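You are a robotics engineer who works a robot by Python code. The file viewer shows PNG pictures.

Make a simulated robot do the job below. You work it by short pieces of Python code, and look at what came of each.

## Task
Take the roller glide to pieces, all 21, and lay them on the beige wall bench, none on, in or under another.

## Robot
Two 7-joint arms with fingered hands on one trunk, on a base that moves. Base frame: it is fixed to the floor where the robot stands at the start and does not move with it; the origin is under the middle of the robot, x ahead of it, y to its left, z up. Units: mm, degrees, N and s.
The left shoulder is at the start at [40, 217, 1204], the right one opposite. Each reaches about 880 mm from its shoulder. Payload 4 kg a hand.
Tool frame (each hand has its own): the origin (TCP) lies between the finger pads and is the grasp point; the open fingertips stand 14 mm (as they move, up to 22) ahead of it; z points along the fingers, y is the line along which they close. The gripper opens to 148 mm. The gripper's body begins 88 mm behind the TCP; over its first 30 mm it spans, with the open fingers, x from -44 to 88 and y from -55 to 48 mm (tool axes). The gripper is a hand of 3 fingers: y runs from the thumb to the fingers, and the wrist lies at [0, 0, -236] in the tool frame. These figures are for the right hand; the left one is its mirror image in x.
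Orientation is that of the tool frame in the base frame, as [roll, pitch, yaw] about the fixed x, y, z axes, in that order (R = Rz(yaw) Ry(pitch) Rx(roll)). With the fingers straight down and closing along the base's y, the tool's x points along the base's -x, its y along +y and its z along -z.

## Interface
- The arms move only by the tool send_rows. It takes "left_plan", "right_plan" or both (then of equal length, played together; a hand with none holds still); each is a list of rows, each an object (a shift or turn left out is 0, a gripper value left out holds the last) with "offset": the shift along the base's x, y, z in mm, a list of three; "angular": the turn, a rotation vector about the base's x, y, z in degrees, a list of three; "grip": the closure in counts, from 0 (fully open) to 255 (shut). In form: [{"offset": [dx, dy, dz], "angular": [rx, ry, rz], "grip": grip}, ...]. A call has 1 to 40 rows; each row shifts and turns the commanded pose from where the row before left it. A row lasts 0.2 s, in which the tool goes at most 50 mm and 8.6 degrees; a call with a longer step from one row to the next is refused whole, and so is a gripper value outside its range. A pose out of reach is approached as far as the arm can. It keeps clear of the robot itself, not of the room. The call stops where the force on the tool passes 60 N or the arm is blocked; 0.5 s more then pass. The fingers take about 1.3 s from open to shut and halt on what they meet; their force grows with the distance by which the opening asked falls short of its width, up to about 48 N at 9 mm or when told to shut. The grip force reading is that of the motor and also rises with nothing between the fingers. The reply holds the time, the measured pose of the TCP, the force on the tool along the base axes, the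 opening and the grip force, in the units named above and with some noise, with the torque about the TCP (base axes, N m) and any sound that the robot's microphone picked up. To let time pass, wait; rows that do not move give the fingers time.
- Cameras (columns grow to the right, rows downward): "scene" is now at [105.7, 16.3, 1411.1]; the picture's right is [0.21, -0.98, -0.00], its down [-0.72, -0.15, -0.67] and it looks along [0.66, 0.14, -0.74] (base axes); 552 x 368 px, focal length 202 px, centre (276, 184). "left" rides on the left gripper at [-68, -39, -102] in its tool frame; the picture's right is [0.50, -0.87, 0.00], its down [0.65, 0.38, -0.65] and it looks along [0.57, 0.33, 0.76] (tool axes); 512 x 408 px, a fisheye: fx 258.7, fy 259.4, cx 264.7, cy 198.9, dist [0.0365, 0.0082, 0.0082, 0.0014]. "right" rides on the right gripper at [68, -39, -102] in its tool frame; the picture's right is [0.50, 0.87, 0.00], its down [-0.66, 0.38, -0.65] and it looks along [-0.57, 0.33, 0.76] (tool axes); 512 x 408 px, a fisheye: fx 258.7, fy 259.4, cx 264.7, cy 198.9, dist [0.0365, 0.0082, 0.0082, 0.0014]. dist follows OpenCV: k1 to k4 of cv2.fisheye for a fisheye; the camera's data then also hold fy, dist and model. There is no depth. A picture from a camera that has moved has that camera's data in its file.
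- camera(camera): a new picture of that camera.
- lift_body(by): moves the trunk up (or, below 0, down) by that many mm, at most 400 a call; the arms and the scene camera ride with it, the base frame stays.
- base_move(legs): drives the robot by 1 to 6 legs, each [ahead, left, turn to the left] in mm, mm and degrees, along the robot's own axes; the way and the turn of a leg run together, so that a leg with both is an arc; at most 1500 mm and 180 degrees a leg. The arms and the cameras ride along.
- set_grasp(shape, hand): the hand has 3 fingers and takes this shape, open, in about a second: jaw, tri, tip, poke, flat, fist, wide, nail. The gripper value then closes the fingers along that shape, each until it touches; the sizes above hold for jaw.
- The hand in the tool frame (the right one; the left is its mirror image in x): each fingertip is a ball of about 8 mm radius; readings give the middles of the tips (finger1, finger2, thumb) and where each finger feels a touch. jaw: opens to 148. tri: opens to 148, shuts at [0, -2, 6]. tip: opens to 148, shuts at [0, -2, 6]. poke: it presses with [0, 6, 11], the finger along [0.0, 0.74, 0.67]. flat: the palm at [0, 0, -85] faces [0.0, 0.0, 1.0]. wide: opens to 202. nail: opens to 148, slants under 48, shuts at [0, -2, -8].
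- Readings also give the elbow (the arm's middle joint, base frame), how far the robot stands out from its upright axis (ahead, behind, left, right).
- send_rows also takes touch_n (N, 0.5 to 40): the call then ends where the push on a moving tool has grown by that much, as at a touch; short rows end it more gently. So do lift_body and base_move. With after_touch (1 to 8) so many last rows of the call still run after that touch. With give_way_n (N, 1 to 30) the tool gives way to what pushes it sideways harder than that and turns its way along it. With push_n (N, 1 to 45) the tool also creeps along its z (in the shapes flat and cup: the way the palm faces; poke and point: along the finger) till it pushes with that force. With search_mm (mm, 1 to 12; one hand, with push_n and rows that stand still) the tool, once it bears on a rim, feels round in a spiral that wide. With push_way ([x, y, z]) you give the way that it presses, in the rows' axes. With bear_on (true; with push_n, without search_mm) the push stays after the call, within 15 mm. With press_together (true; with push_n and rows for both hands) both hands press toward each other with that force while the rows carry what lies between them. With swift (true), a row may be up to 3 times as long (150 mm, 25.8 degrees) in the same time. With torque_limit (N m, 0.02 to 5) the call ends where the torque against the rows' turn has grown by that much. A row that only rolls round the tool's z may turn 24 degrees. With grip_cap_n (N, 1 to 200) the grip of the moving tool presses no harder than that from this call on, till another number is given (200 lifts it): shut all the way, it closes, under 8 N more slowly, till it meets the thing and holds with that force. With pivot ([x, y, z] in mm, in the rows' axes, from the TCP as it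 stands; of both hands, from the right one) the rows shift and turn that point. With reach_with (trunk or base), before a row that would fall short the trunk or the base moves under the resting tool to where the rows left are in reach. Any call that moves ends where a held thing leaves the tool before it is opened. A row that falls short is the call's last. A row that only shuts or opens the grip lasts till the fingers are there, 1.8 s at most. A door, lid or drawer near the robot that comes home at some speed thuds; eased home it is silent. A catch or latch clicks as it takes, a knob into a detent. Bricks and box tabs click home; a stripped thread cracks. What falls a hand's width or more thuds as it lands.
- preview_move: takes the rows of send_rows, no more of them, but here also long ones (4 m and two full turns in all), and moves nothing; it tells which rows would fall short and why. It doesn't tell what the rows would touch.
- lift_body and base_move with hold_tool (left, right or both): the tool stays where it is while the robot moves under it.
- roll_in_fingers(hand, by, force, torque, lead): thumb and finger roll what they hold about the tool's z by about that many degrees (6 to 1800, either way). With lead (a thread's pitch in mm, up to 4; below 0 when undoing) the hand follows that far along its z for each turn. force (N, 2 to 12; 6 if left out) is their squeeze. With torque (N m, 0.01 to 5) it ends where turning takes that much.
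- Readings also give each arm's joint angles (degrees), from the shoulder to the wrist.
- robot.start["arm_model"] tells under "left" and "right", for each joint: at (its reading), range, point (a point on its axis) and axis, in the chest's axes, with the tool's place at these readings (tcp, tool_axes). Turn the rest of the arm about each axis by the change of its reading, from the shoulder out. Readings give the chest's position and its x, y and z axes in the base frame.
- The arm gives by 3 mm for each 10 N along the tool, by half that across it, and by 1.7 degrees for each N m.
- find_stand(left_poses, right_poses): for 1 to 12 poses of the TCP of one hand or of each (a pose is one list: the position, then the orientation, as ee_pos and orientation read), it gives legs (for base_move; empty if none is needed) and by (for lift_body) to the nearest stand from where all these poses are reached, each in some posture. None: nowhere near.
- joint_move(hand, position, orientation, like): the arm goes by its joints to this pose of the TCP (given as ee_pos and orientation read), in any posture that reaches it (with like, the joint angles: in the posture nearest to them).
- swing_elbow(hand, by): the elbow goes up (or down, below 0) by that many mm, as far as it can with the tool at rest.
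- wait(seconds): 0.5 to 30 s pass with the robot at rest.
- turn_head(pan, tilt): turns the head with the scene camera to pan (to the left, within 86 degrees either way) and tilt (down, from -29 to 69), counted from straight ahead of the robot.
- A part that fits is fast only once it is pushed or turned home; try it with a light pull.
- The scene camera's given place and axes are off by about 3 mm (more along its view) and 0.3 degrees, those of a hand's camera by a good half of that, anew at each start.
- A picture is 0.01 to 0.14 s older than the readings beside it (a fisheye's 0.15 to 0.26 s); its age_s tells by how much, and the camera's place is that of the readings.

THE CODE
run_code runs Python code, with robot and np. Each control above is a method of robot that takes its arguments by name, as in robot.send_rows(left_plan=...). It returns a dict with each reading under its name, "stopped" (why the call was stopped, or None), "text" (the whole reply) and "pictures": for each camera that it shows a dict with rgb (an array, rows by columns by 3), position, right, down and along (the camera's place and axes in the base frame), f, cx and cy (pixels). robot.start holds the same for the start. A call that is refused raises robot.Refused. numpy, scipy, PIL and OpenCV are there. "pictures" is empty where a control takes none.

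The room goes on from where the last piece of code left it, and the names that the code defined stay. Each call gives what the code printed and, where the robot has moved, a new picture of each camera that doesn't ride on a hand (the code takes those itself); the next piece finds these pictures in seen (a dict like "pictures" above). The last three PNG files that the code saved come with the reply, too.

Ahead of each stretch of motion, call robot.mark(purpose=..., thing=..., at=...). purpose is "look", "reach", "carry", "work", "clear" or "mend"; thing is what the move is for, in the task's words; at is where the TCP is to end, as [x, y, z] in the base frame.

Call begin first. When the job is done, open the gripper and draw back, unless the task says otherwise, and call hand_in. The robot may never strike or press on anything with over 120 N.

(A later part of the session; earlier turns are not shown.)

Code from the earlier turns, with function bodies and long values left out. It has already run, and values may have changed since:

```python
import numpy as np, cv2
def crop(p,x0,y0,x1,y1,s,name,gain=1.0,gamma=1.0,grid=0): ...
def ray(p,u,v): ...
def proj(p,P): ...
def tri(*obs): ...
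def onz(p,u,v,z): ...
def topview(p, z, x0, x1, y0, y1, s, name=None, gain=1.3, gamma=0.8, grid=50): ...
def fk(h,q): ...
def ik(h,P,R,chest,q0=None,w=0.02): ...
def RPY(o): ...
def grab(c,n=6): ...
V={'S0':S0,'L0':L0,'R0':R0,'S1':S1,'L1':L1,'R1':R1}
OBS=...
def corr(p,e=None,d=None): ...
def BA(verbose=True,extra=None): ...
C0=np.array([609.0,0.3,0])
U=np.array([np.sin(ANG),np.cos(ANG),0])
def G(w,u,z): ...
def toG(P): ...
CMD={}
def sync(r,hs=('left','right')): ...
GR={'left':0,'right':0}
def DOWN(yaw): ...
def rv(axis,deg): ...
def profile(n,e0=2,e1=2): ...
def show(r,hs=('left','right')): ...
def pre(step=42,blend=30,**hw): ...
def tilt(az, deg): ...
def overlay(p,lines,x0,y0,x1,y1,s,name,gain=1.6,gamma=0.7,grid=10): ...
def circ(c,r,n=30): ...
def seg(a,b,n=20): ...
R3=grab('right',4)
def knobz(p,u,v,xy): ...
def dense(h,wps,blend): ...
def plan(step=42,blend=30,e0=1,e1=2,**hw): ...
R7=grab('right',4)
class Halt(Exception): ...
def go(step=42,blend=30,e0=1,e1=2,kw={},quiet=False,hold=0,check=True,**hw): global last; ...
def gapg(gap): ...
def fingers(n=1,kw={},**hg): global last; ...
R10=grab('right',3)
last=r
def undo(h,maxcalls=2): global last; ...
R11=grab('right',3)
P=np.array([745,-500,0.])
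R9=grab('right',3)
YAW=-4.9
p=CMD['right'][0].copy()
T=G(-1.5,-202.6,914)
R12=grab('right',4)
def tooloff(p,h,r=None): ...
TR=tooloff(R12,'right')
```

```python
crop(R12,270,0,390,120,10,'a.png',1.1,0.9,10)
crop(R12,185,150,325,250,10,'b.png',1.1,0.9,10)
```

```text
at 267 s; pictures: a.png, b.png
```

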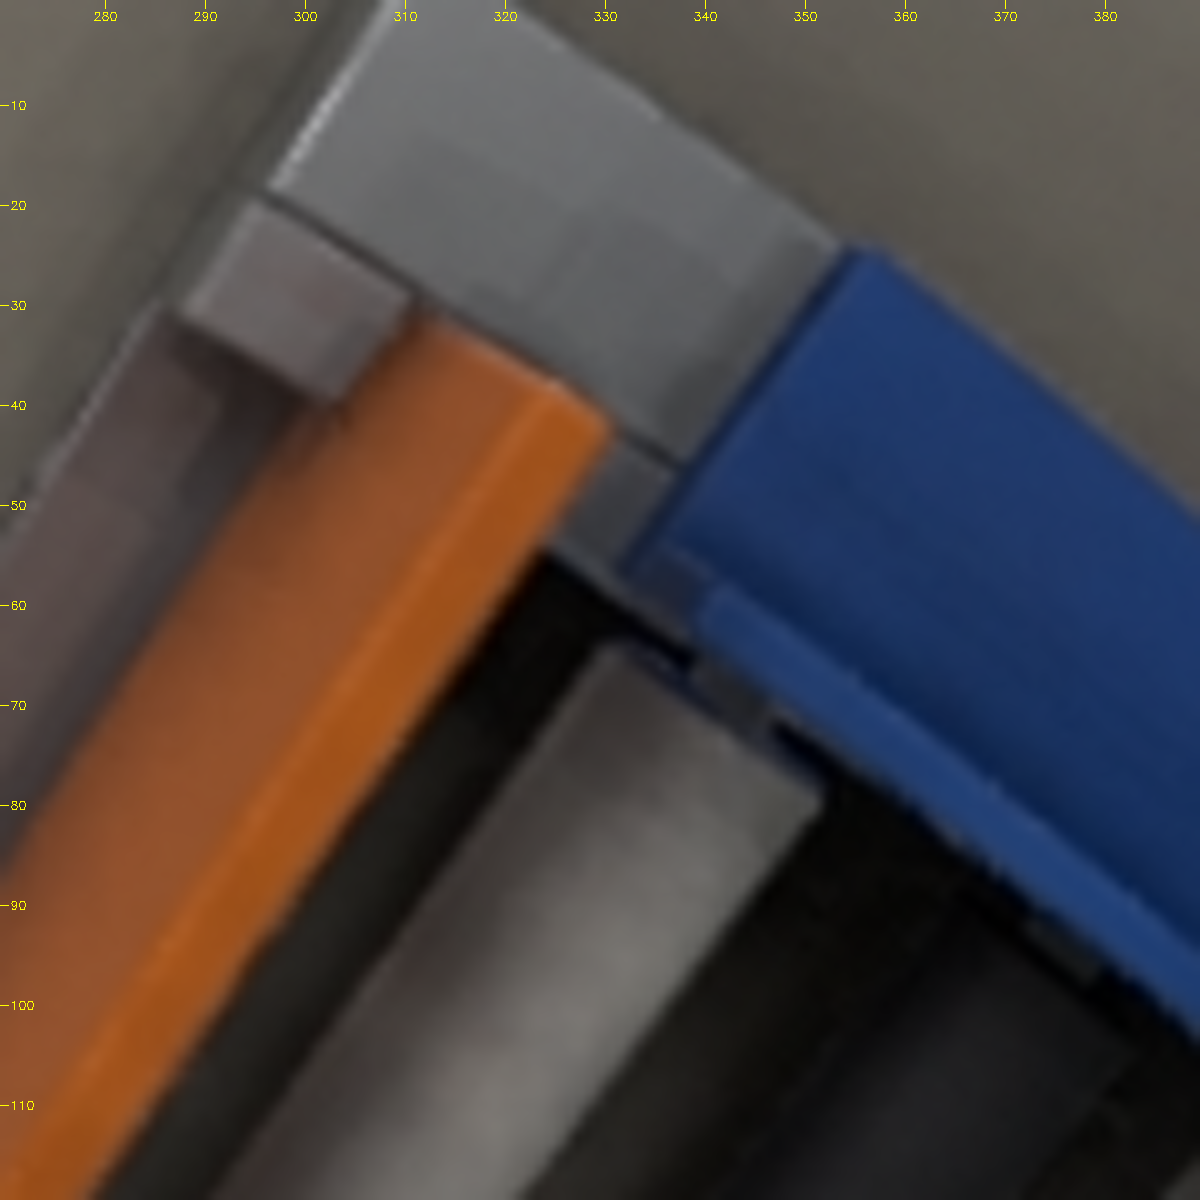

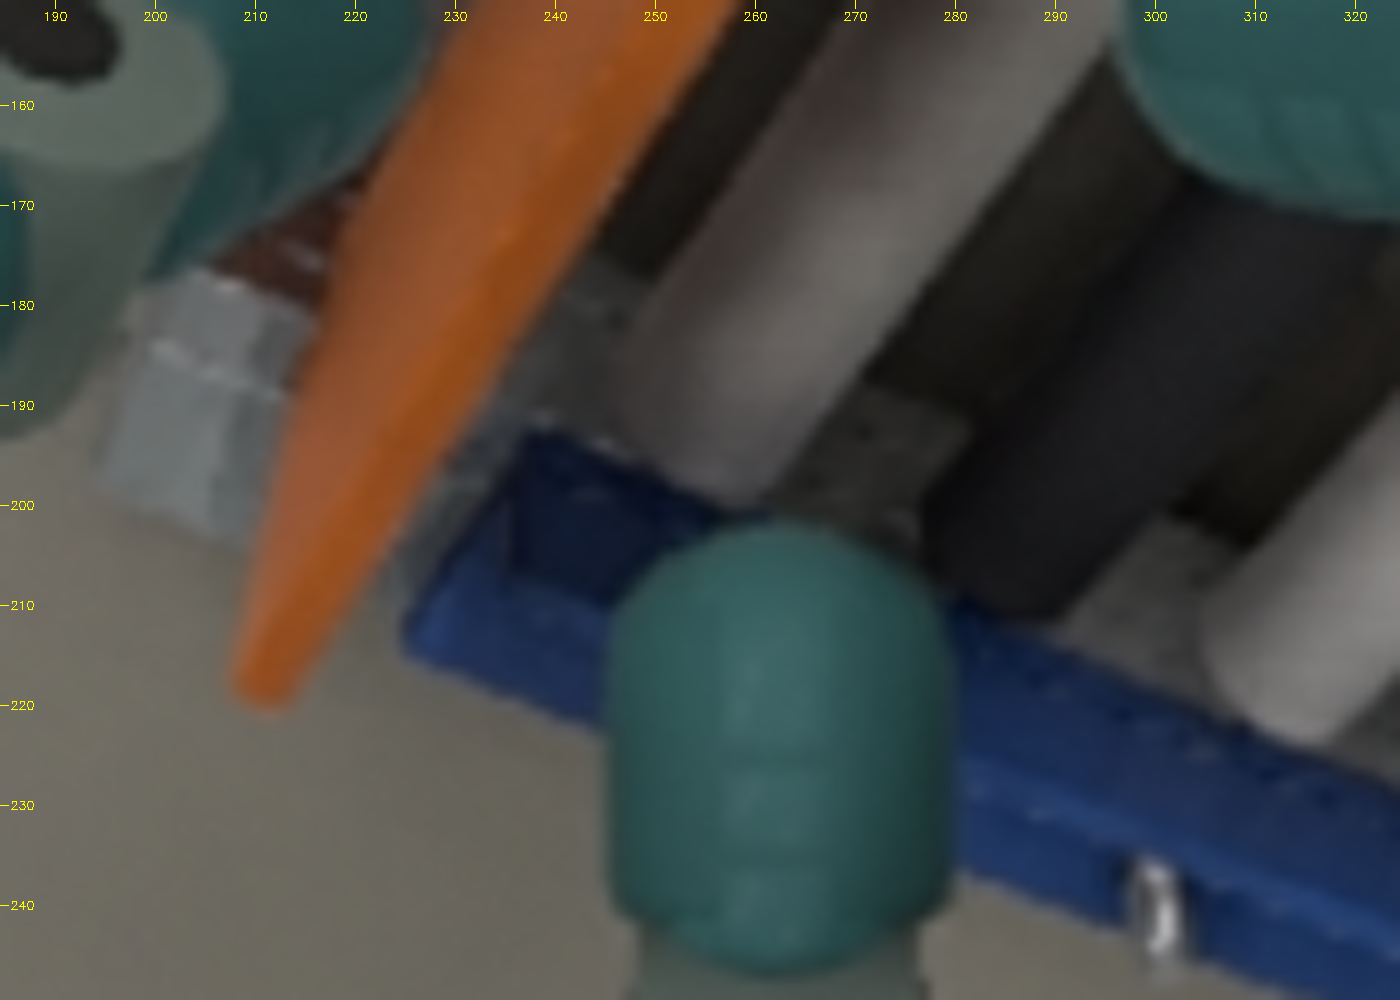

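```python
V.update(R12=R12,R10=R10,R3=R3,R7=R7)
OBS['pRn']['R12']=(327.2,40); OBS['pRf']['R12']=(210.7,219.7); OBS['rNR']['R12']=(356.5,24.5); OBS['rFR']['R12']=(226,214.5); OBS['lNR']['R12']=(341,60)
OBS['kFR']['R10']=(258.4,148.7); OBS['kNR']['R3']=(261,168.7)
OBS['rNR']['R7']=(167.5,89.3); OBS['lNR']['R7']=(162,126.3); OBS['rFR']['R7']=(176.5,245.3); OBS['lFR']['R7']=(172.3,241)
for k in ('L2',): OBS['lNL'].pop(k,None)
OBS['lFR'].pop('R1',None)
X,D=BA()
for n in X: print(n,toG(X[n]))
TR=tooloff(R12,'right'); print('axis px',proj(TR,[[0,0,4],[0,0,35],[-25.7,13.7,5.9]]))
q=corr(R12)
for z in (914,916): print(z,toG(onz(q,327.2,40,z)),toG(onz(q,210.7,219.7,z)))
print('plate faces',toG(onz(q,324,38,915)),toG(onz(q,330.5,42,915)))
print('roller',toG(onz(q,330,63.5,875)),toG(onz(q,352,79,875)),toG(onz(q,245.5,189,875)),toG(onz(q,262,197,875)))
```

```text
kNL [535.4 120.7 907.4] {'S0': [-0.2, 0.2], 'R0': [-0.0, 0.0], 'L0': [0.1, -0.1], 'S1': [0.1, 0.1], 'L1': [-0.1, 0.1], 'R2': [-0.1, 0.1]}
kNR [ 515.  -102.3  907.4] {'S0': [0.3, 0.1], 'R0': [0.1, -0.5], 'S1': [0.0, 0.8], 'R1': [-0.3, -0.3], 'R2': [0.0, 0.5], 'R3': [-0.1, 0.0]}
kFL [699.4 106.5 907.2] {'S0': [-0.1, -0.0], 'R0': [0.1, 0.1], 'S1': [0.1, 0.1], 'L1': [-0.4, -0.1], 'R1': [-0.0, 0.0], 'L2': [-0.0, 0.2]}
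kFR [ 680.4 -116.6  907.5] {'S0': [-0.1, 0.1], 'R0': [0.3, -0.1], 'S1': [0.1, -0.0], 'L1': [-0.4, -0.0], 'R1': [-0.3, 0.5], 'L2': [0.1, 0.1], 'R10': [0.2, -0.2]}
pLn [553.5 214.1 915.7] {'S0': [0.2, -0.2], 'R0': [-0.1, 0.2], 'L0': [0.4, -0.3], 'S1': [0.2, 0.1], 'L1': [0.3, -0.1], 'R2': [0.7, -0.4], 'L2': [-0.1, -0.7]}
pLf [697.  201.9 915.4] {'S0': [-0.2, 0.2], 'R0': [-0.3, 0.3], 'S1': [-0.3, 0.1], 'L1': [0.7, -0.0], 'R1': [-0.1, 0.0], 'L2': [-0.0, -0.2]}
pRf [ 661.4 -210.3  915.2] {'S0': [0.1, 0.2], 'R0': [-0.1, 0.2], 'S1': [0.4, 0.3], 'R1': [0.1, -0.4], 'R2': [-0.3, 0.0], 'L2': [0.2, -0.2], 'R12': [0.3, 0.2]}
pRn [ 517. -198.  915.] {'S0': [0.6, -0.7], 'S1': [0.2, -1.2], 'L1': [-0.3, 0.3], 'R1': [-0.0, 0.1], 'R2': [-0.1, -0.1], 'R12': [0.2, -0.0]}
fNR [ 495.6 -210.6  878.6] {'S0': [0.0, 0.3], 'R0': [-0.1, 0.0], 'S1': [0.1, 0.4], 'R1': [0.0, 0.3]}
fNL [534.4 228.  878.6] {'S0': [0.4, 0.2], 'L0': [-0.3, 0.4], 'S1': [0.5, -0.1]}
rNR [ 498.3 -178.5  882.1] {'S0': [-0.4, -0.1], 'R0': [0.2, 0.6], 'S1': [-0.2, 0.0], 'R1': [0.1, -0.5], 'L1': [-0.0, -0.5], 'R2': [-0.4, 0.2], 'R12': [0.2, -0.5], 'R7': [-0.0, -0.1]}
rNL [531.6 199.  882.1] {'S0': [-0.3, -0.1], 'R0': [0.4, 0.3], 'L0': [0.0, -0.1], 'S1': [-0.5, -0.5], 'L1': [0.7, -0.2]}
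rFL [716.  183.1 882.2] {'L1': [-0.4, -0.4], 'R1': [0.1, 0.0], 'S1': [-0.2, 0.1], 'L2': [-0.1, 0.2]}
rFR [ 683.4 -194.4  882.4] {'R1': [-0.0, 0.3], 'S1': [-0.1, -0.1], 'R12': [-0.3, 0.1], 'R7': [0.3, -1.3]}
bNL [478.6 539.5 850.8] {'S0': [-0.3, -0.2], 'L1': [0.1, 0.3], 'R1': [-0.6, -0.1]}
lNR [ 523.5 -180.6  897.6] {'R2': [0.1, -0.0], 'R0': [0.3, -0.2], 'S1': [-0.9, 0.2], 'R1': [0.4, -0.2], 'L1': [0.3, 1.1], 'R12': [-0.5, 0.5], 'R7': [-0.3, 0.1]}
lNL [558.1 195.8 897.6] {'R2': [-0.0, 0.1], 'R0': [-0.6, -0.5], 'L0': [-0.4, 0.0], 'S1': [0.2, -0.1], 'L1': [0.1, 0.6]}
lFL [691.  184.7 897.7] {'L2': [-0.0, 0.2], 'L1': [-0.3, -0.2], 'S1': [-0.7, 0.4], 'R0': [-0.3, -0.0]}
lFR [ 661.7 -192.2  897.7] {'R2': [0.6, -1.2], 'S1': [0.2, -1.4], 'R7': [0.2, 1.3]}
{'scene': [0.06, 1.65, -10.58, -0.2, -0.04, -0.15], 'left': [-2.07, -0.47, 1.03, -0.29, -0.11, 0.09], 'right': [1.8, 0.04, -0.22, -0.01, -0.11, 0.07]}
kNL [-83.6 113.7 907.4]
kNR [ -84.9 -110.3  907.4]
kFL [ 81.  113.5 907.2]
kFR [  81.1 -110.4  907.5]
pLn [-73.6 208.3 915.7]
pLf [ 70.4 208.4 915.4]
pRf [  70.2 -205.4  915.2]
pRn [ -74.8 -205.4  915. ]
fNR [ -94.9 -219.8  878.6]
fNL [-93.8 220.5 878.6]
rNR [ -95.  -187.6  882.1]
rNL [-94.  191.4 882.1]
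rFL [ 91.  191.3 882.2]
rFR [  90.7 -187.7  882.4]
bNL [-175.9  526.1  850.8]
lNR [ -69.8 -187.5  897.6]
lNL [-67.5 190.4 897.6]
lFL [ 65.9 190.8 897.7]
lFR [  68.9 -187.3  897.7]
axis px [[261.16553264 181.97492984]
 [261.69390753 151.41563912]
 [260.0258341  219.07935067]]
914 [ -75.7 -206.1  914. ] [  69.2 -206.2  914. ]
916 [ -75.5 -206.6  916. ] [  67.1 -206.8  916. ]
plate faces [ -75.5 -208.3  915. ] [ -75.7 -204.4  915. ]
roller [ -64.8 -185.5  875. ] [ -64.9 -166.   875. ] [  58.3 -184.1  875. ] [  59.2 -167.1  875. ]
at 267 s; pictures: none, as the robot has not moved
```

```python
sync(last,('right',))
T=G(-2.5,-202.8,913)
r=go(step=10,right=[(T,DOWN(180+YAW),gapg(30))])
r=fingers(right=255,kw=dict(grip_cap_n=25))
robot.mark(purpose="carry",thing="right end plate",at=[760,-325,876])
r=go(step=6,e0=1,e1=0,right=[(T+[0,0,40],)],kw=dict(touch_n=8))
R13=grab('right',4); S13=grab('scene',4); L13=grab('left',3)
crop(R13,130,0,400,260,5,'a.png',1.3,0.8,10)
crop(S13,300,130,400,230,10,'b.png',1.3,0.8,10)
crop(L13,260,280,420,360,8,'c.png',1.5,0.8,10)
```

```text
t 269.1 stopped: None
  right [589.5, -203.0, 913.1] [-179.8, -0.1, 175.1] F [-0.2, -0.5, -0.2] M [-0.01, 0.0, 0.01] gap 29.7 gf 0.1 q [91.1, 46.7, -102.0, 124.8, -125.3, 96.5, 144.1]
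     tips [[20.2, 10.7, 6.0], [-19.4, 11.4, 6.5], [0.3, -24.4, 6.0]] err [ 0.3 -1.5  0.1]
   > right joints allow a turn about the tool's z of: [60.0, -330.0]
t 270.5 stopped: None
  right [589.5, -202.8, 913.2] [-179.9, -0.1, 175.2] F [-0.4, -1.1, -0.7] M [0.0, 0.0, -0.01] gap 3.8 gf 25.2 q [91.1, 46.6, -102.0, 124.8, -125.3, 96.5, 144.1]
     tips [[6.8, 5.1, 6.0], [-7.4, 4.9, 4.8], [0.3, -12.5, 6.6]] err [ 0.3 -1.3  0.2]
   > left_mean force: [0.07, 0.05, 0.05]
   > right_mean force: [0.06, -0.05, 0.17]
   > right_touch: [[4.1, 1.5, 6.0], [-5.3, 1.3, 6.5], [0.1, -5.6, 6.3]]
   > right joints allow a turn about the tool's z of: [60.0, -330.0]
t 272.6 stopped: None
  right [588.7, -201.8, 952.6] [-179.9, -0.1, 175.2] F [-0.1, -0.3, -0.2] M [0.01, -0.01, 0.02] gap 4.0 gf 25.0 q [95.5, 47.2, -99.7, 125.7, -121.4, 100.3, 142.0]
     tips [[4.3, 5.1, 5.3], [-5.6, 4.7, 3.4], [-0.2, -9.8, 5.7]] err [-0.5 -0.3 -0.4]
   > right_touch: [-, -, [-0.9, -6.4, 5.0]]
   > right joints allow a turn about the tool's z of: [60.0, -320.0]
at 273 s; pictures: scene, a.png, b.png, c.png
```

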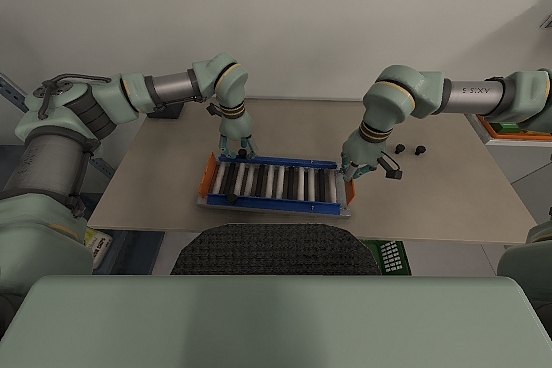

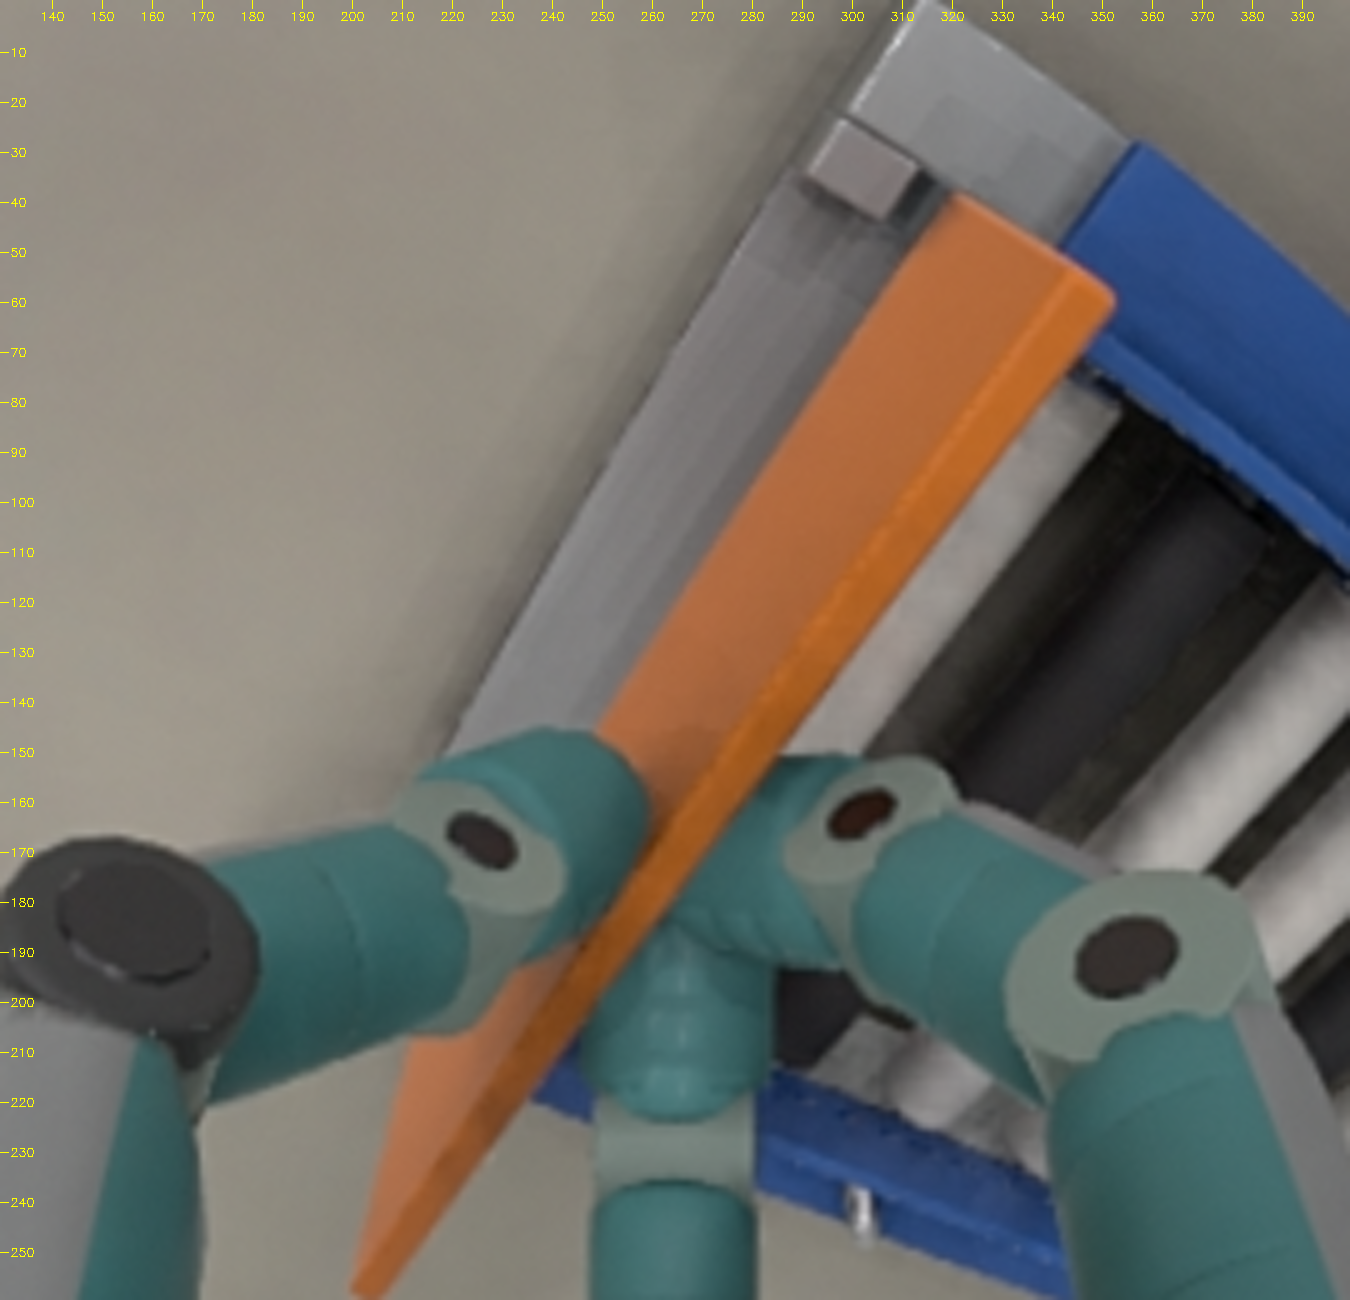

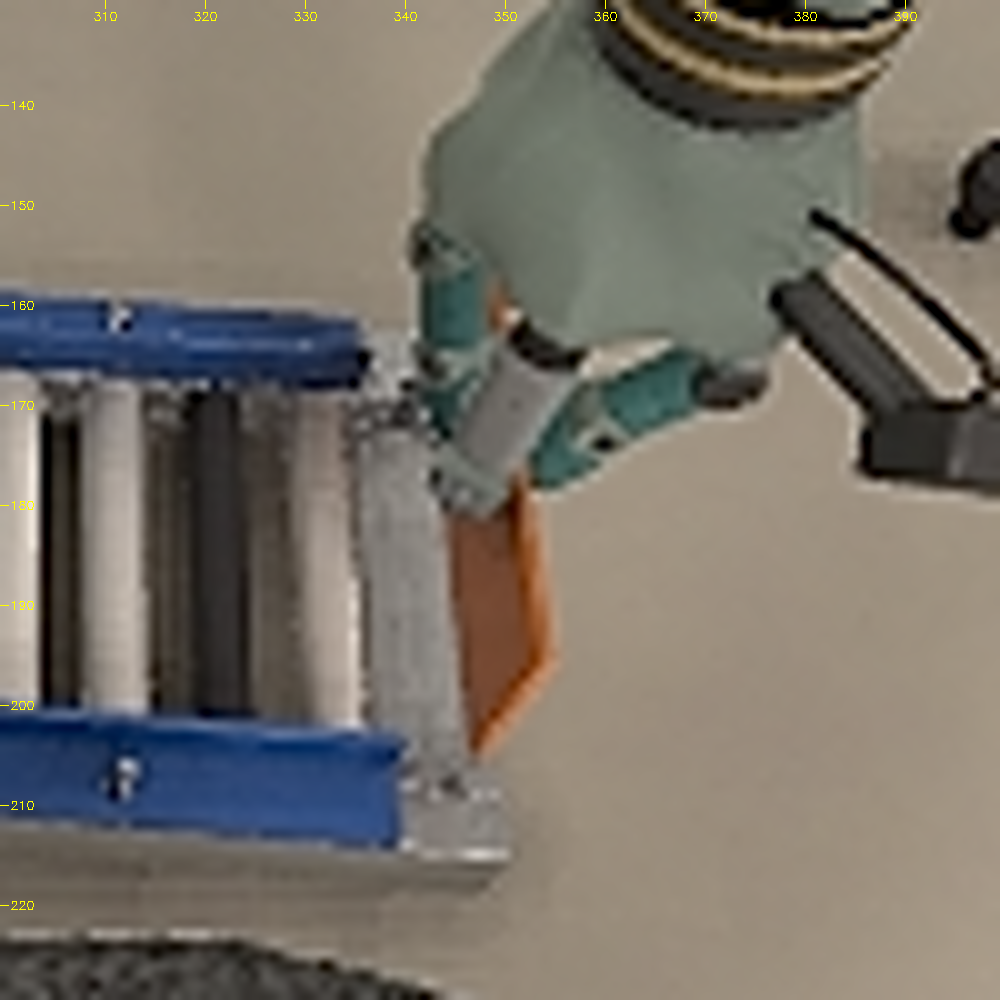

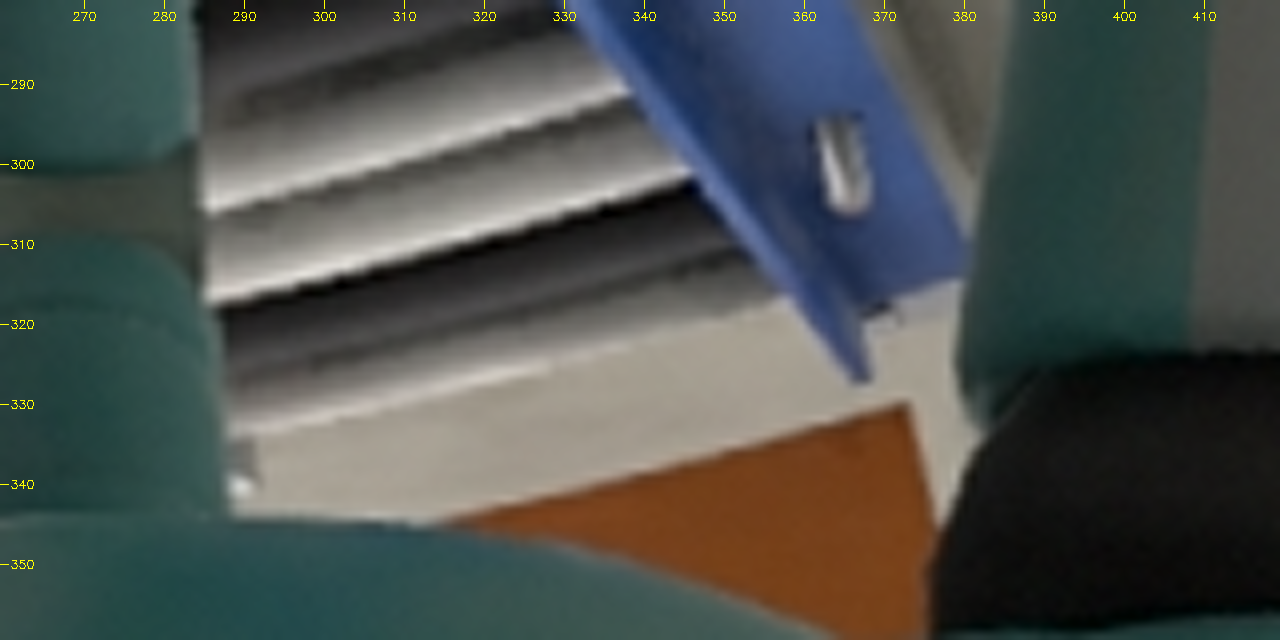

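```python
o=np.array(last['right_ee_pos']); Rr=RPY(last['right_orientation'])
b=tri((corr(R13),321.5,38),(corr(S13),347.3,205.3)); print(b,Rr.T@(b[0]-o))
t=tri((corr(R13),348.5,56),(corr(S13),354.3,195.5)); print(t,Rr.T@(t[0]-o))
oo,d=ray(corr(L13),373,329.5); tt=(-205-(oo-C0)@U)/(d@U); print('far bottom',toG(oo+tt*d),Rr.T@(oo+tt*d-o))
Rl=tilt(-95,55)@DOWN(175)
for P in ([760,-335,880],[740,-335,880]):
    pre(right=[(CMD['right'][0]+[30,-40,12],tilt(-95,10)@DOWN(175)),(np.array(P)+[-20,10,45],tilt(-95,45)@DOWN(175)),(P,Rl)])
```

```text
(array([ 516. , -197.7,  902.7]), [[0.1, 0.6], [0.1, 0.1]]) [72.70090728 -1.91044197 50.0303737 ]
(array([ 516.7, -198.2,  958.5]), [[0.0, 0.3], [0.0, 0.0]]) [72.0589138  -2.44750466 -5.76997942]
far bottom [  71.3 -205.   899.9] [-74.31061405  -1.94245893  52.56051208]
9 rows: every row is in reach
right fingertips at the last pose, as now bent (base frame): [[754.0, -337.0, 873.0], [764.0, -337.0, 874.0], [758.0, -346.0, 885.0]]
9 rows: every row is in reach
right fingertips at the last pose, as now bent (base frame): [[734.0, -337.0, 873.0], [744.0, -337.0, 874.0], [738.0, -346.0, 885.0]]
at 273 s; pictures: scene
```

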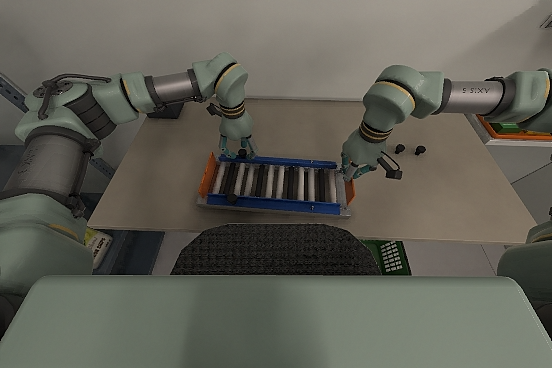

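```python
TH=58
Rl=tilt(-95,TH)@DOWN(175); P=np.array([760,-322,850+52*np.cos(np.radians(TH))])
r=go(step=30,right=[(CMD['right'][0]+[35,-45,12],tilt(-95,12)@DOWN(175)),(P+[-10,5,50],tilt(-95,50)@DOWN(175)),(P+[0,0,12],Rl)],blend=40,e0=2,e1=3)
R14=grab('right',3)
r=go(step=3,e0=0,e1=0,right=[(P+[0,0,-3],)],kw=dict(touch_n=1.5))
R15=grab('right',3); S15=grab('scene',3)
crop(R14,100,0,420,300,3,'a.png',1.3,0.8,20)
crop(R15,100,0,420,300,3,'b.png',1.3,0.8,20)
crop(S15,300,100,440,200,8,'c.png',1.3,0.8,10)
```

```text
t 276.1 stopped: None
  right [759.1, -321.1, 889.3] [-122.0, 0.0, 175.4] F [0.0, 0.7, 0.1] M [0.02, -0.02, 0.02] gap 4.0 gf 25.1 q [92.2, 8.2, -140.3, 63.8, -135.5, 118.4, 109.9]
     tips [[4.3, 5.1, 5.3], [-5.6, 4.7, 3.4], [-0.3, -9.8, 5.4]] err [-0.9  0.9 -0.3]
   > right_touch: [-, -, [0.5, -5.2, 5.2]]
   > right joints allow a turn about the tool's z of: [70.0, -280.0]
t 278.0 stopped: stopped in row 5 (right hand): the force on the tool changed by as much as was asked; the commanded pose now lies on the row's line, as far along as the tool got
  right [758.1, -322.8, 876.4] [-121.9, 0.1, 175.4] F [-0.1, -1.3, -0.2] M [-0.04, 0.04, -0.01] gap 4.0 gf 24.8 q [90.5, 7.8, -140.2, 62.0, -135.7, 117.7, 110.1]
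     tips [[4.3, 5.1, 5.3], [-5.6, 4.7, 3.4], [-0.3, -9.8, 5.4]] err [0. 0. 0.]
   > right_touch: [-, -, [0.6, -5.0, 4.8]]
   > right joints allow a turn about the tool's z of: [70.0, -280.0]
   > stopped in row 5 (right hand): the force on the tool changed by as much as was asked; the commanded pose now lies on the row's line, as far along as the tool got
at 278 s; pictures: scene, a.png, b.png, c.png
```

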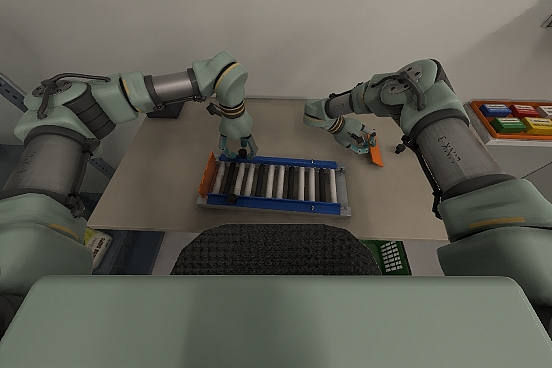

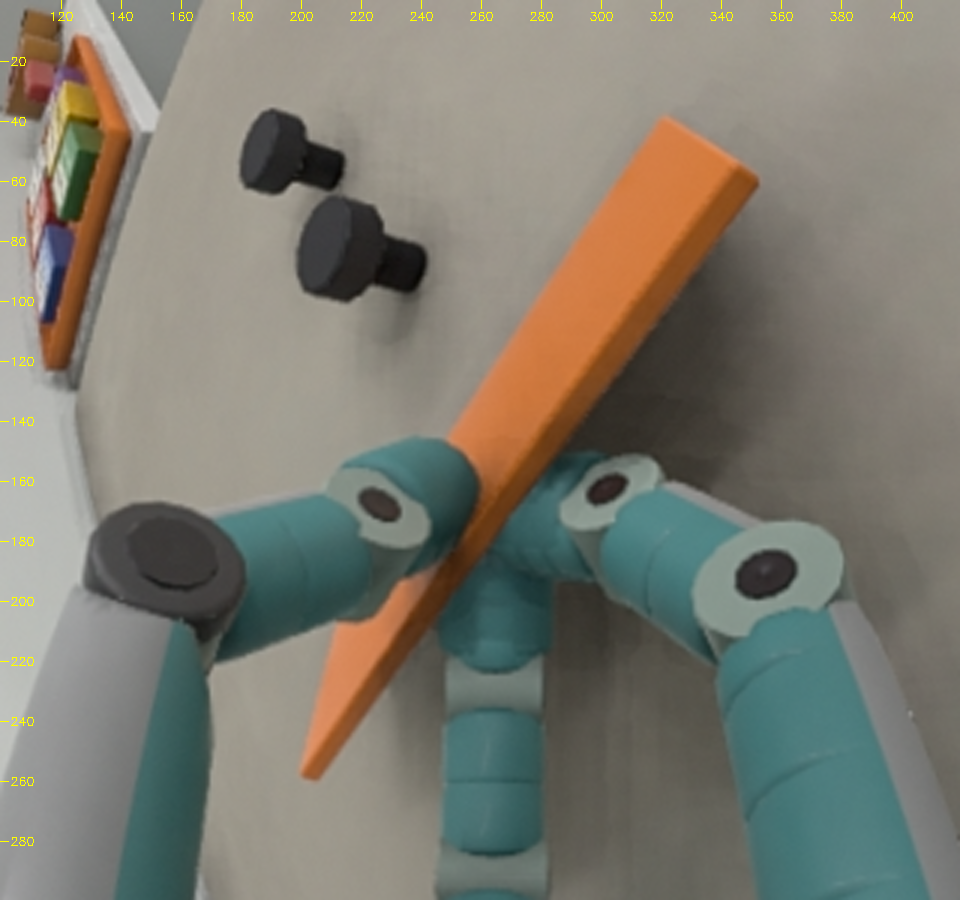

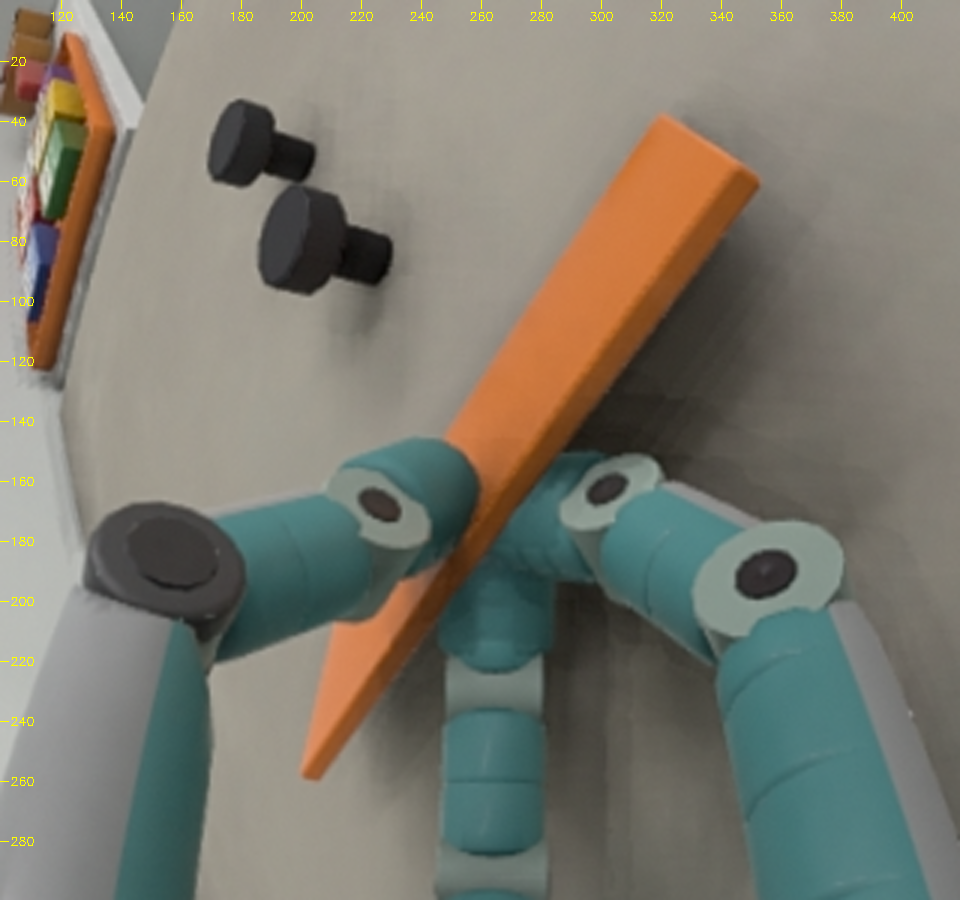

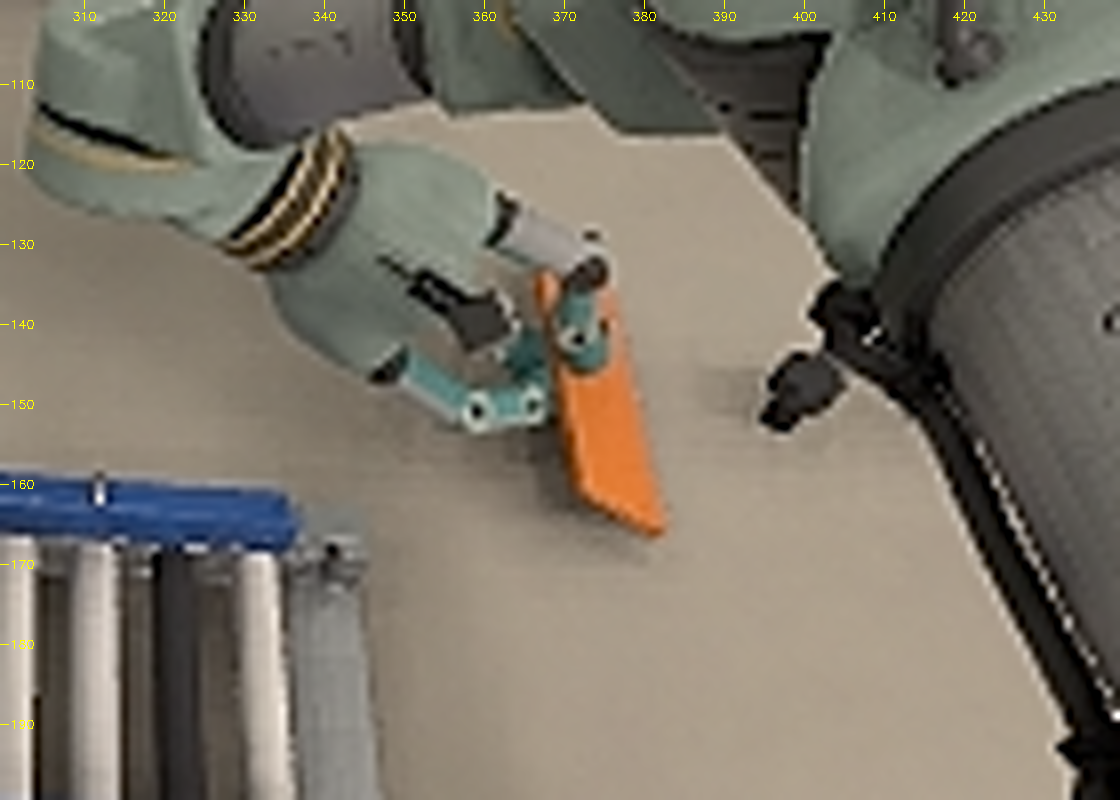

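```python
p=CMD['right'][0].copy(); back=np.array([np.cos(np.radians(85)),np.sin(np.radians(85)),0])
robot.mark(purpose="clear",thing="right end plate",at=(p+back*35+[0,0,12]).round().tolist())
r=fingers(right=gapg(20))
r=go(step=7,e0=1,e1=1,right=[(p+back*18+[0,0,4],),(p+back*35+[0,0,12],)])
R16=grab('right',3); S16=grab('scene',3)
crop(R16,100,0,420,300,3,'b.png',1.3,0.8,20)
crop(S16,300,100,440,200,8,'c.png',1.3,0.8,10)
```

```text
t 279.3 stopped: None
  right [759.1, -322.2, 874.9] [-121.9, 0.1, 175.4] F [-0.5, 0.5, -0.1] M [0.02, 0.01, -0.01] gap 20.0 gf 0.1 q [90.5, 8.0, -140.2, 62.3, -135.8, 117.6, 110.3]
     tips [[14.8, 9.8, 6.6], [-14.8, 9.0, 4.4], [0.1, -17.8, 5.9]] err [ 1.   0.6 -1.5]
   > left_mean force: [0.1, 0.01, -0.03]
   > right_mean force: [-0.09, 0.04, -0.25]
   > right joints allow a turn about the tool's z of: [70.0, -280.0]
t 281.0 stopped: None
  right [761.5, -287.6, 888.7] [-121.9, 0.1, 175.4] F [0.8, 0.3, -0.1] M [0.0, 0.03, 0.02] gap 19.5 gf 0.1 q [90.8, 4.3, -138.6, 60.0, -136.4, 121.9, 107.4]
     tips [[14.8, 9.8, 6.6], [-15.4, 9.2, 5.5], [0.1, -17.8, 5.9]] err [0.3 0.3 0.3]
   > right joints allow a turn about the tool's z of: [80.0, -280.0]
at 281 s; pictures: scene, b.png, c.png
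```

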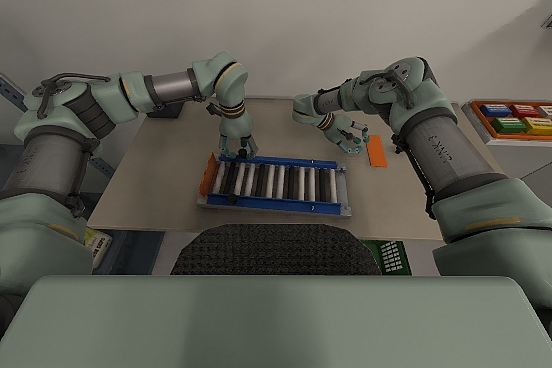

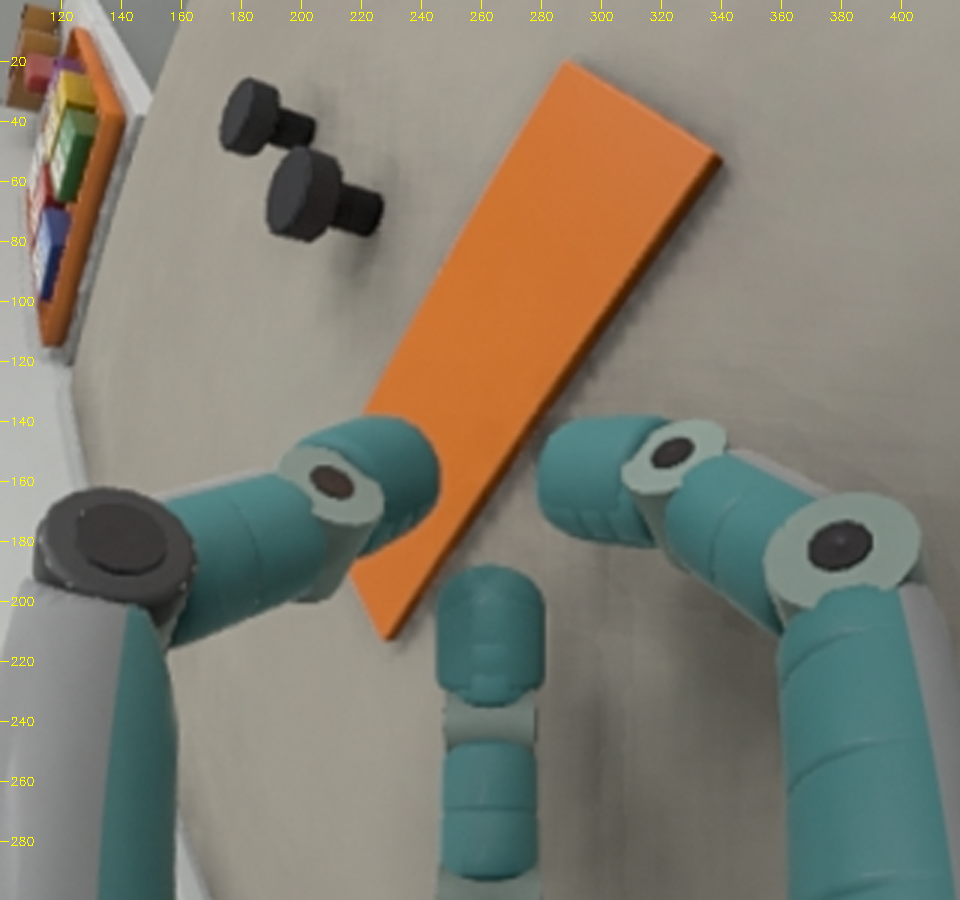

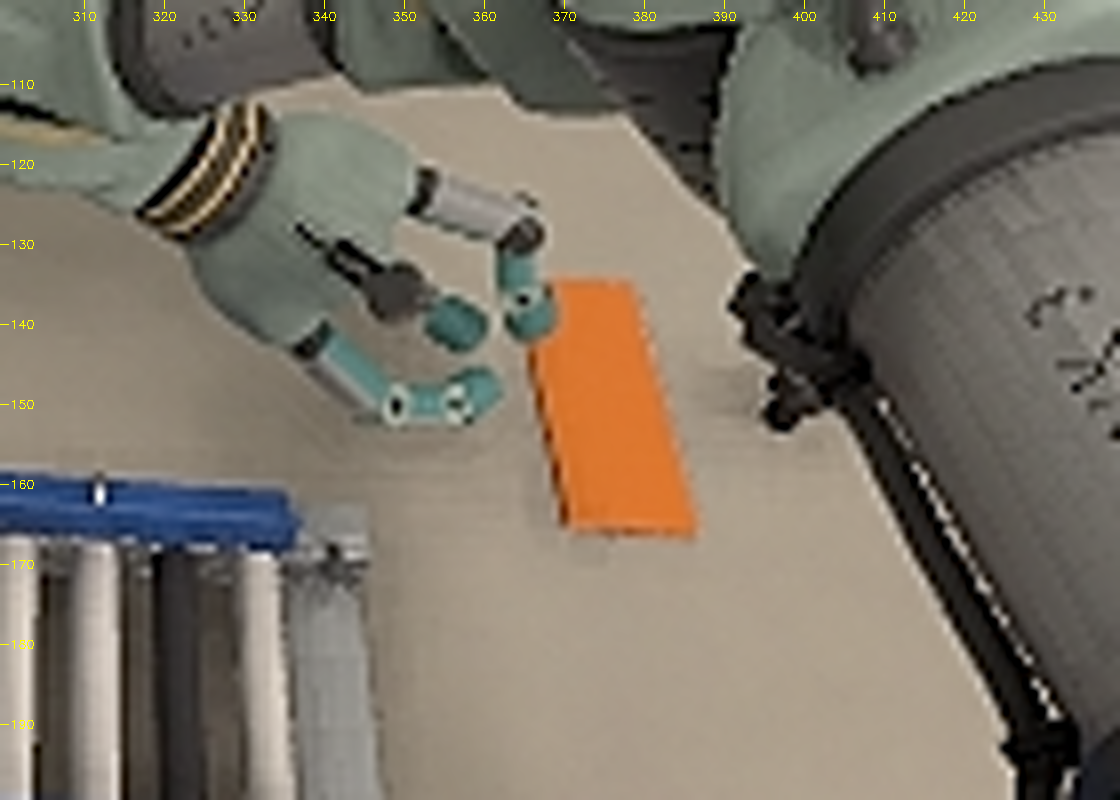

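```python
robot.mark(purpose="reach",thing="far rail",at=[675,-5,896])
p=CMD['right'][0].copy()
r=go(right=[(p+[-5,15,40],tilt(-95,45)@DOWN(180)),([680,-190,975],DOWN(265),gapg(34))],blend=40)
L17=grab('left',3)
crop(L17,160,70,370,270,4,'a.png',1.6,0.7,10)
TL=tooloff(L17,'left'); print(proj(TL,[[0,0,5]]), last['left_ee_pos'])
```

```text
t 284.8 stopped: None
  right [681.3, -190.8, 976.8] [-179.9, -0.3, -95.2] F [-0.1, -0.6, 1.3] M [0.01, 0.03, -0.03] gap 34.1 gf 0.0 q [105.4, 37.6, -110.3, 104.4, -108.5, 91.8, 41.4]
     tips [[21.9, 13.3, 5.5], [-20.8, 11.7, 5.9], [0.1, -24.7, 6.7]] err [ 1.3 -0.8  1.8]
   > right joints allow a turn about the tool's z of: [160.0, -210.0]
[[268.33265877 174.59062575]] [698.2, 105.9, 917.8]
at 285 s; pictures: scene, a.png
```

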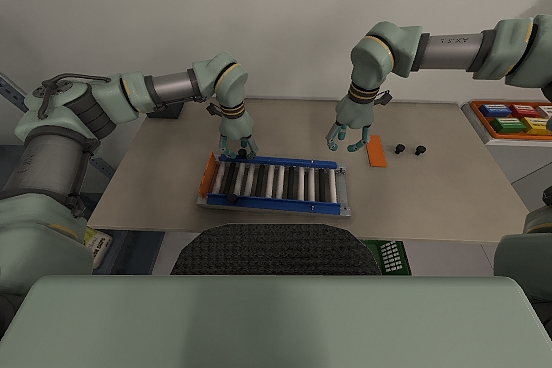

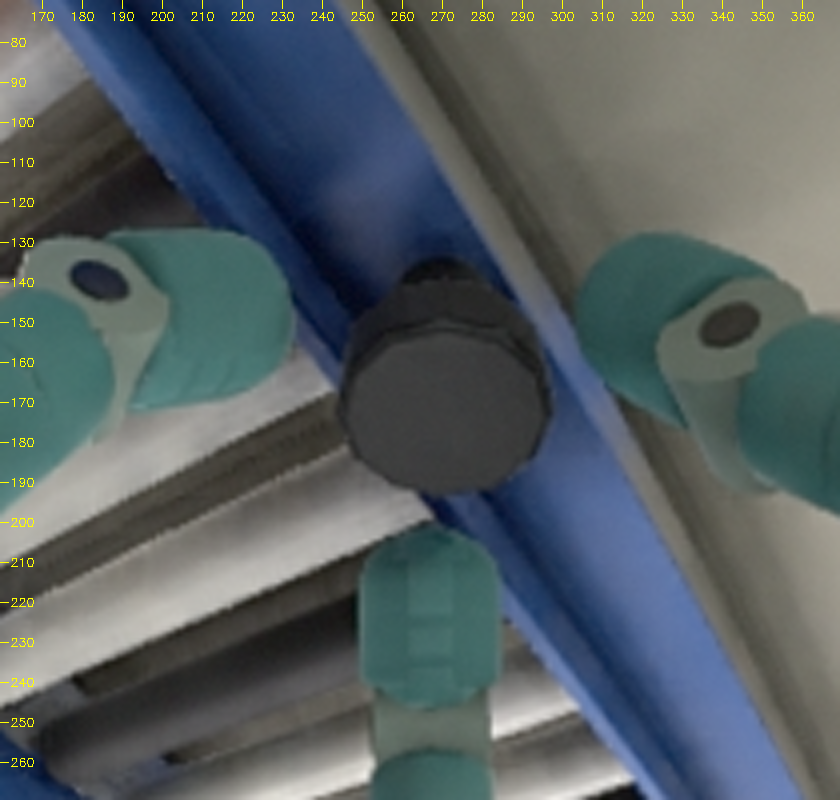

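```python
robot.mark(purpose="work",thing="knob of the far rail, left",at=[699,106,926])
r=undo('left',2)
L18=grab('left',3)
crop(L18,160,70,370,270,4,'a.png',1.6,0.7,10)
```

```text
t 349.1 stopped: None
  left [700.4, 107.5, 922.2] [-179.4, 0.6, 44.2] F [-0.3, -0.4, 0.0] M [0.03, -0.01, 0.02] gap 30.1 gf 0.1 q [78.3, 26.2, -79.8, 94.7, -139.4, 118.1, 161.5]
     tips [[-19.7, 11.6, 5.9], [20.1, 11.9, 5.9], [-0.1, -23.8, 5.4]] err [0. 0. 0.]
   > left_mean force: [-0.19, 0.36, -0.14]
   > right_mean force: [0.13, -0.05, 0.01]
   > fingers rolled: -860.0
   > strokes: 6
t 412.1 stopped: it has come off its thread and is still held
  left [701.2, 105.4, 936.0] [179.2, 0.7, -61.6] F [-0.4, 0.4, -0.4] M [0.0, -0.03, -0.02] gap 10.1 gf 6.8 q [92.1, 26.2, -98.2, 94.6, -118.8, 99.9, 65.8]
     tips [[-13.3, 6.7, 6.2], [12.8, 6.3, 6.1], [-0.3, -11.5, 5.6]] err [0. 0. 0.]
   > left_touch: [[-11.7, 7.1, 13.7], [12.4, 6.0, 15.1], [0.7, -13.3, 14.1]]
   > fingers rolled: -614.0
   > strokes: 6
   > stopped: it has come off its thread and is still held
at 412 s; pictures: scene, a.png
```

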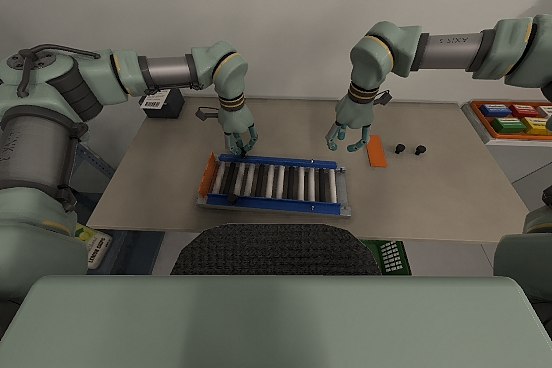

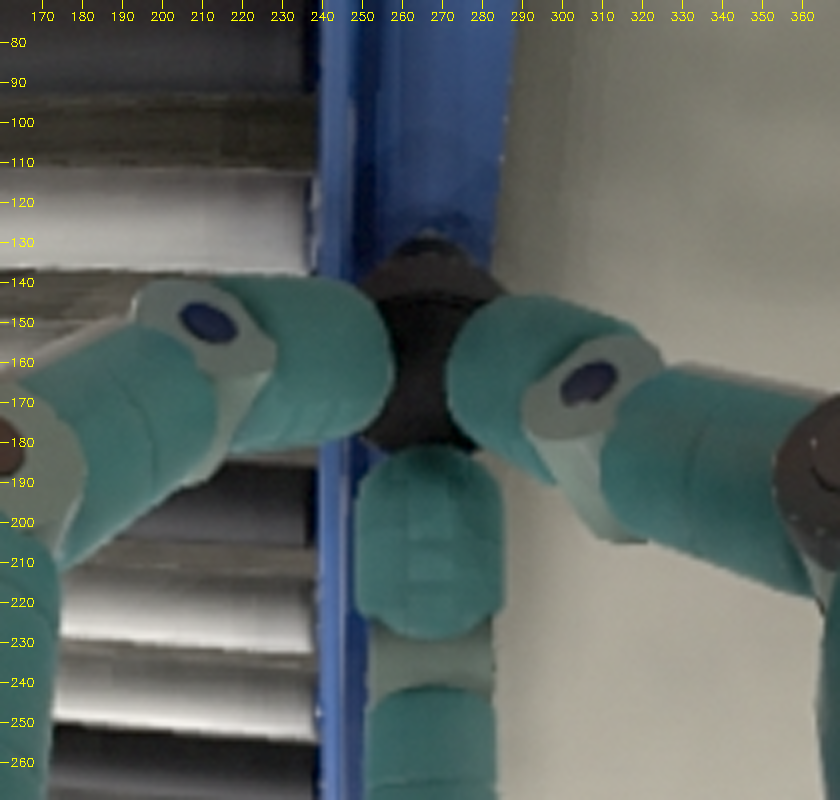

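```python
L18=grab('left',6); R18=grab('right',6); S18=grab('scene',6)
crop(L18,225,110,315,200,11,'a.png',2.0,0.6,10)
crop(R12,410,85,450,125,20,'b.png',1.3,0.8,5)
crop(R18,0,0,512,408,3,'c.png',1.4,0.8,20)
print(knobz(L18,267.5,162.5,[700,106]))
print('stud top',tri((corr(R12),432.3,109.3),(corr(R7),264.5,121)))
```

```text
[699.7 106.  918.2]
stud top (array([ 515.3, -102. ,  893.9]), [[-0.0, 1.6], [-0.6, -1.4]])
at 412 s; pictures: a.png, b.png, c.png
```

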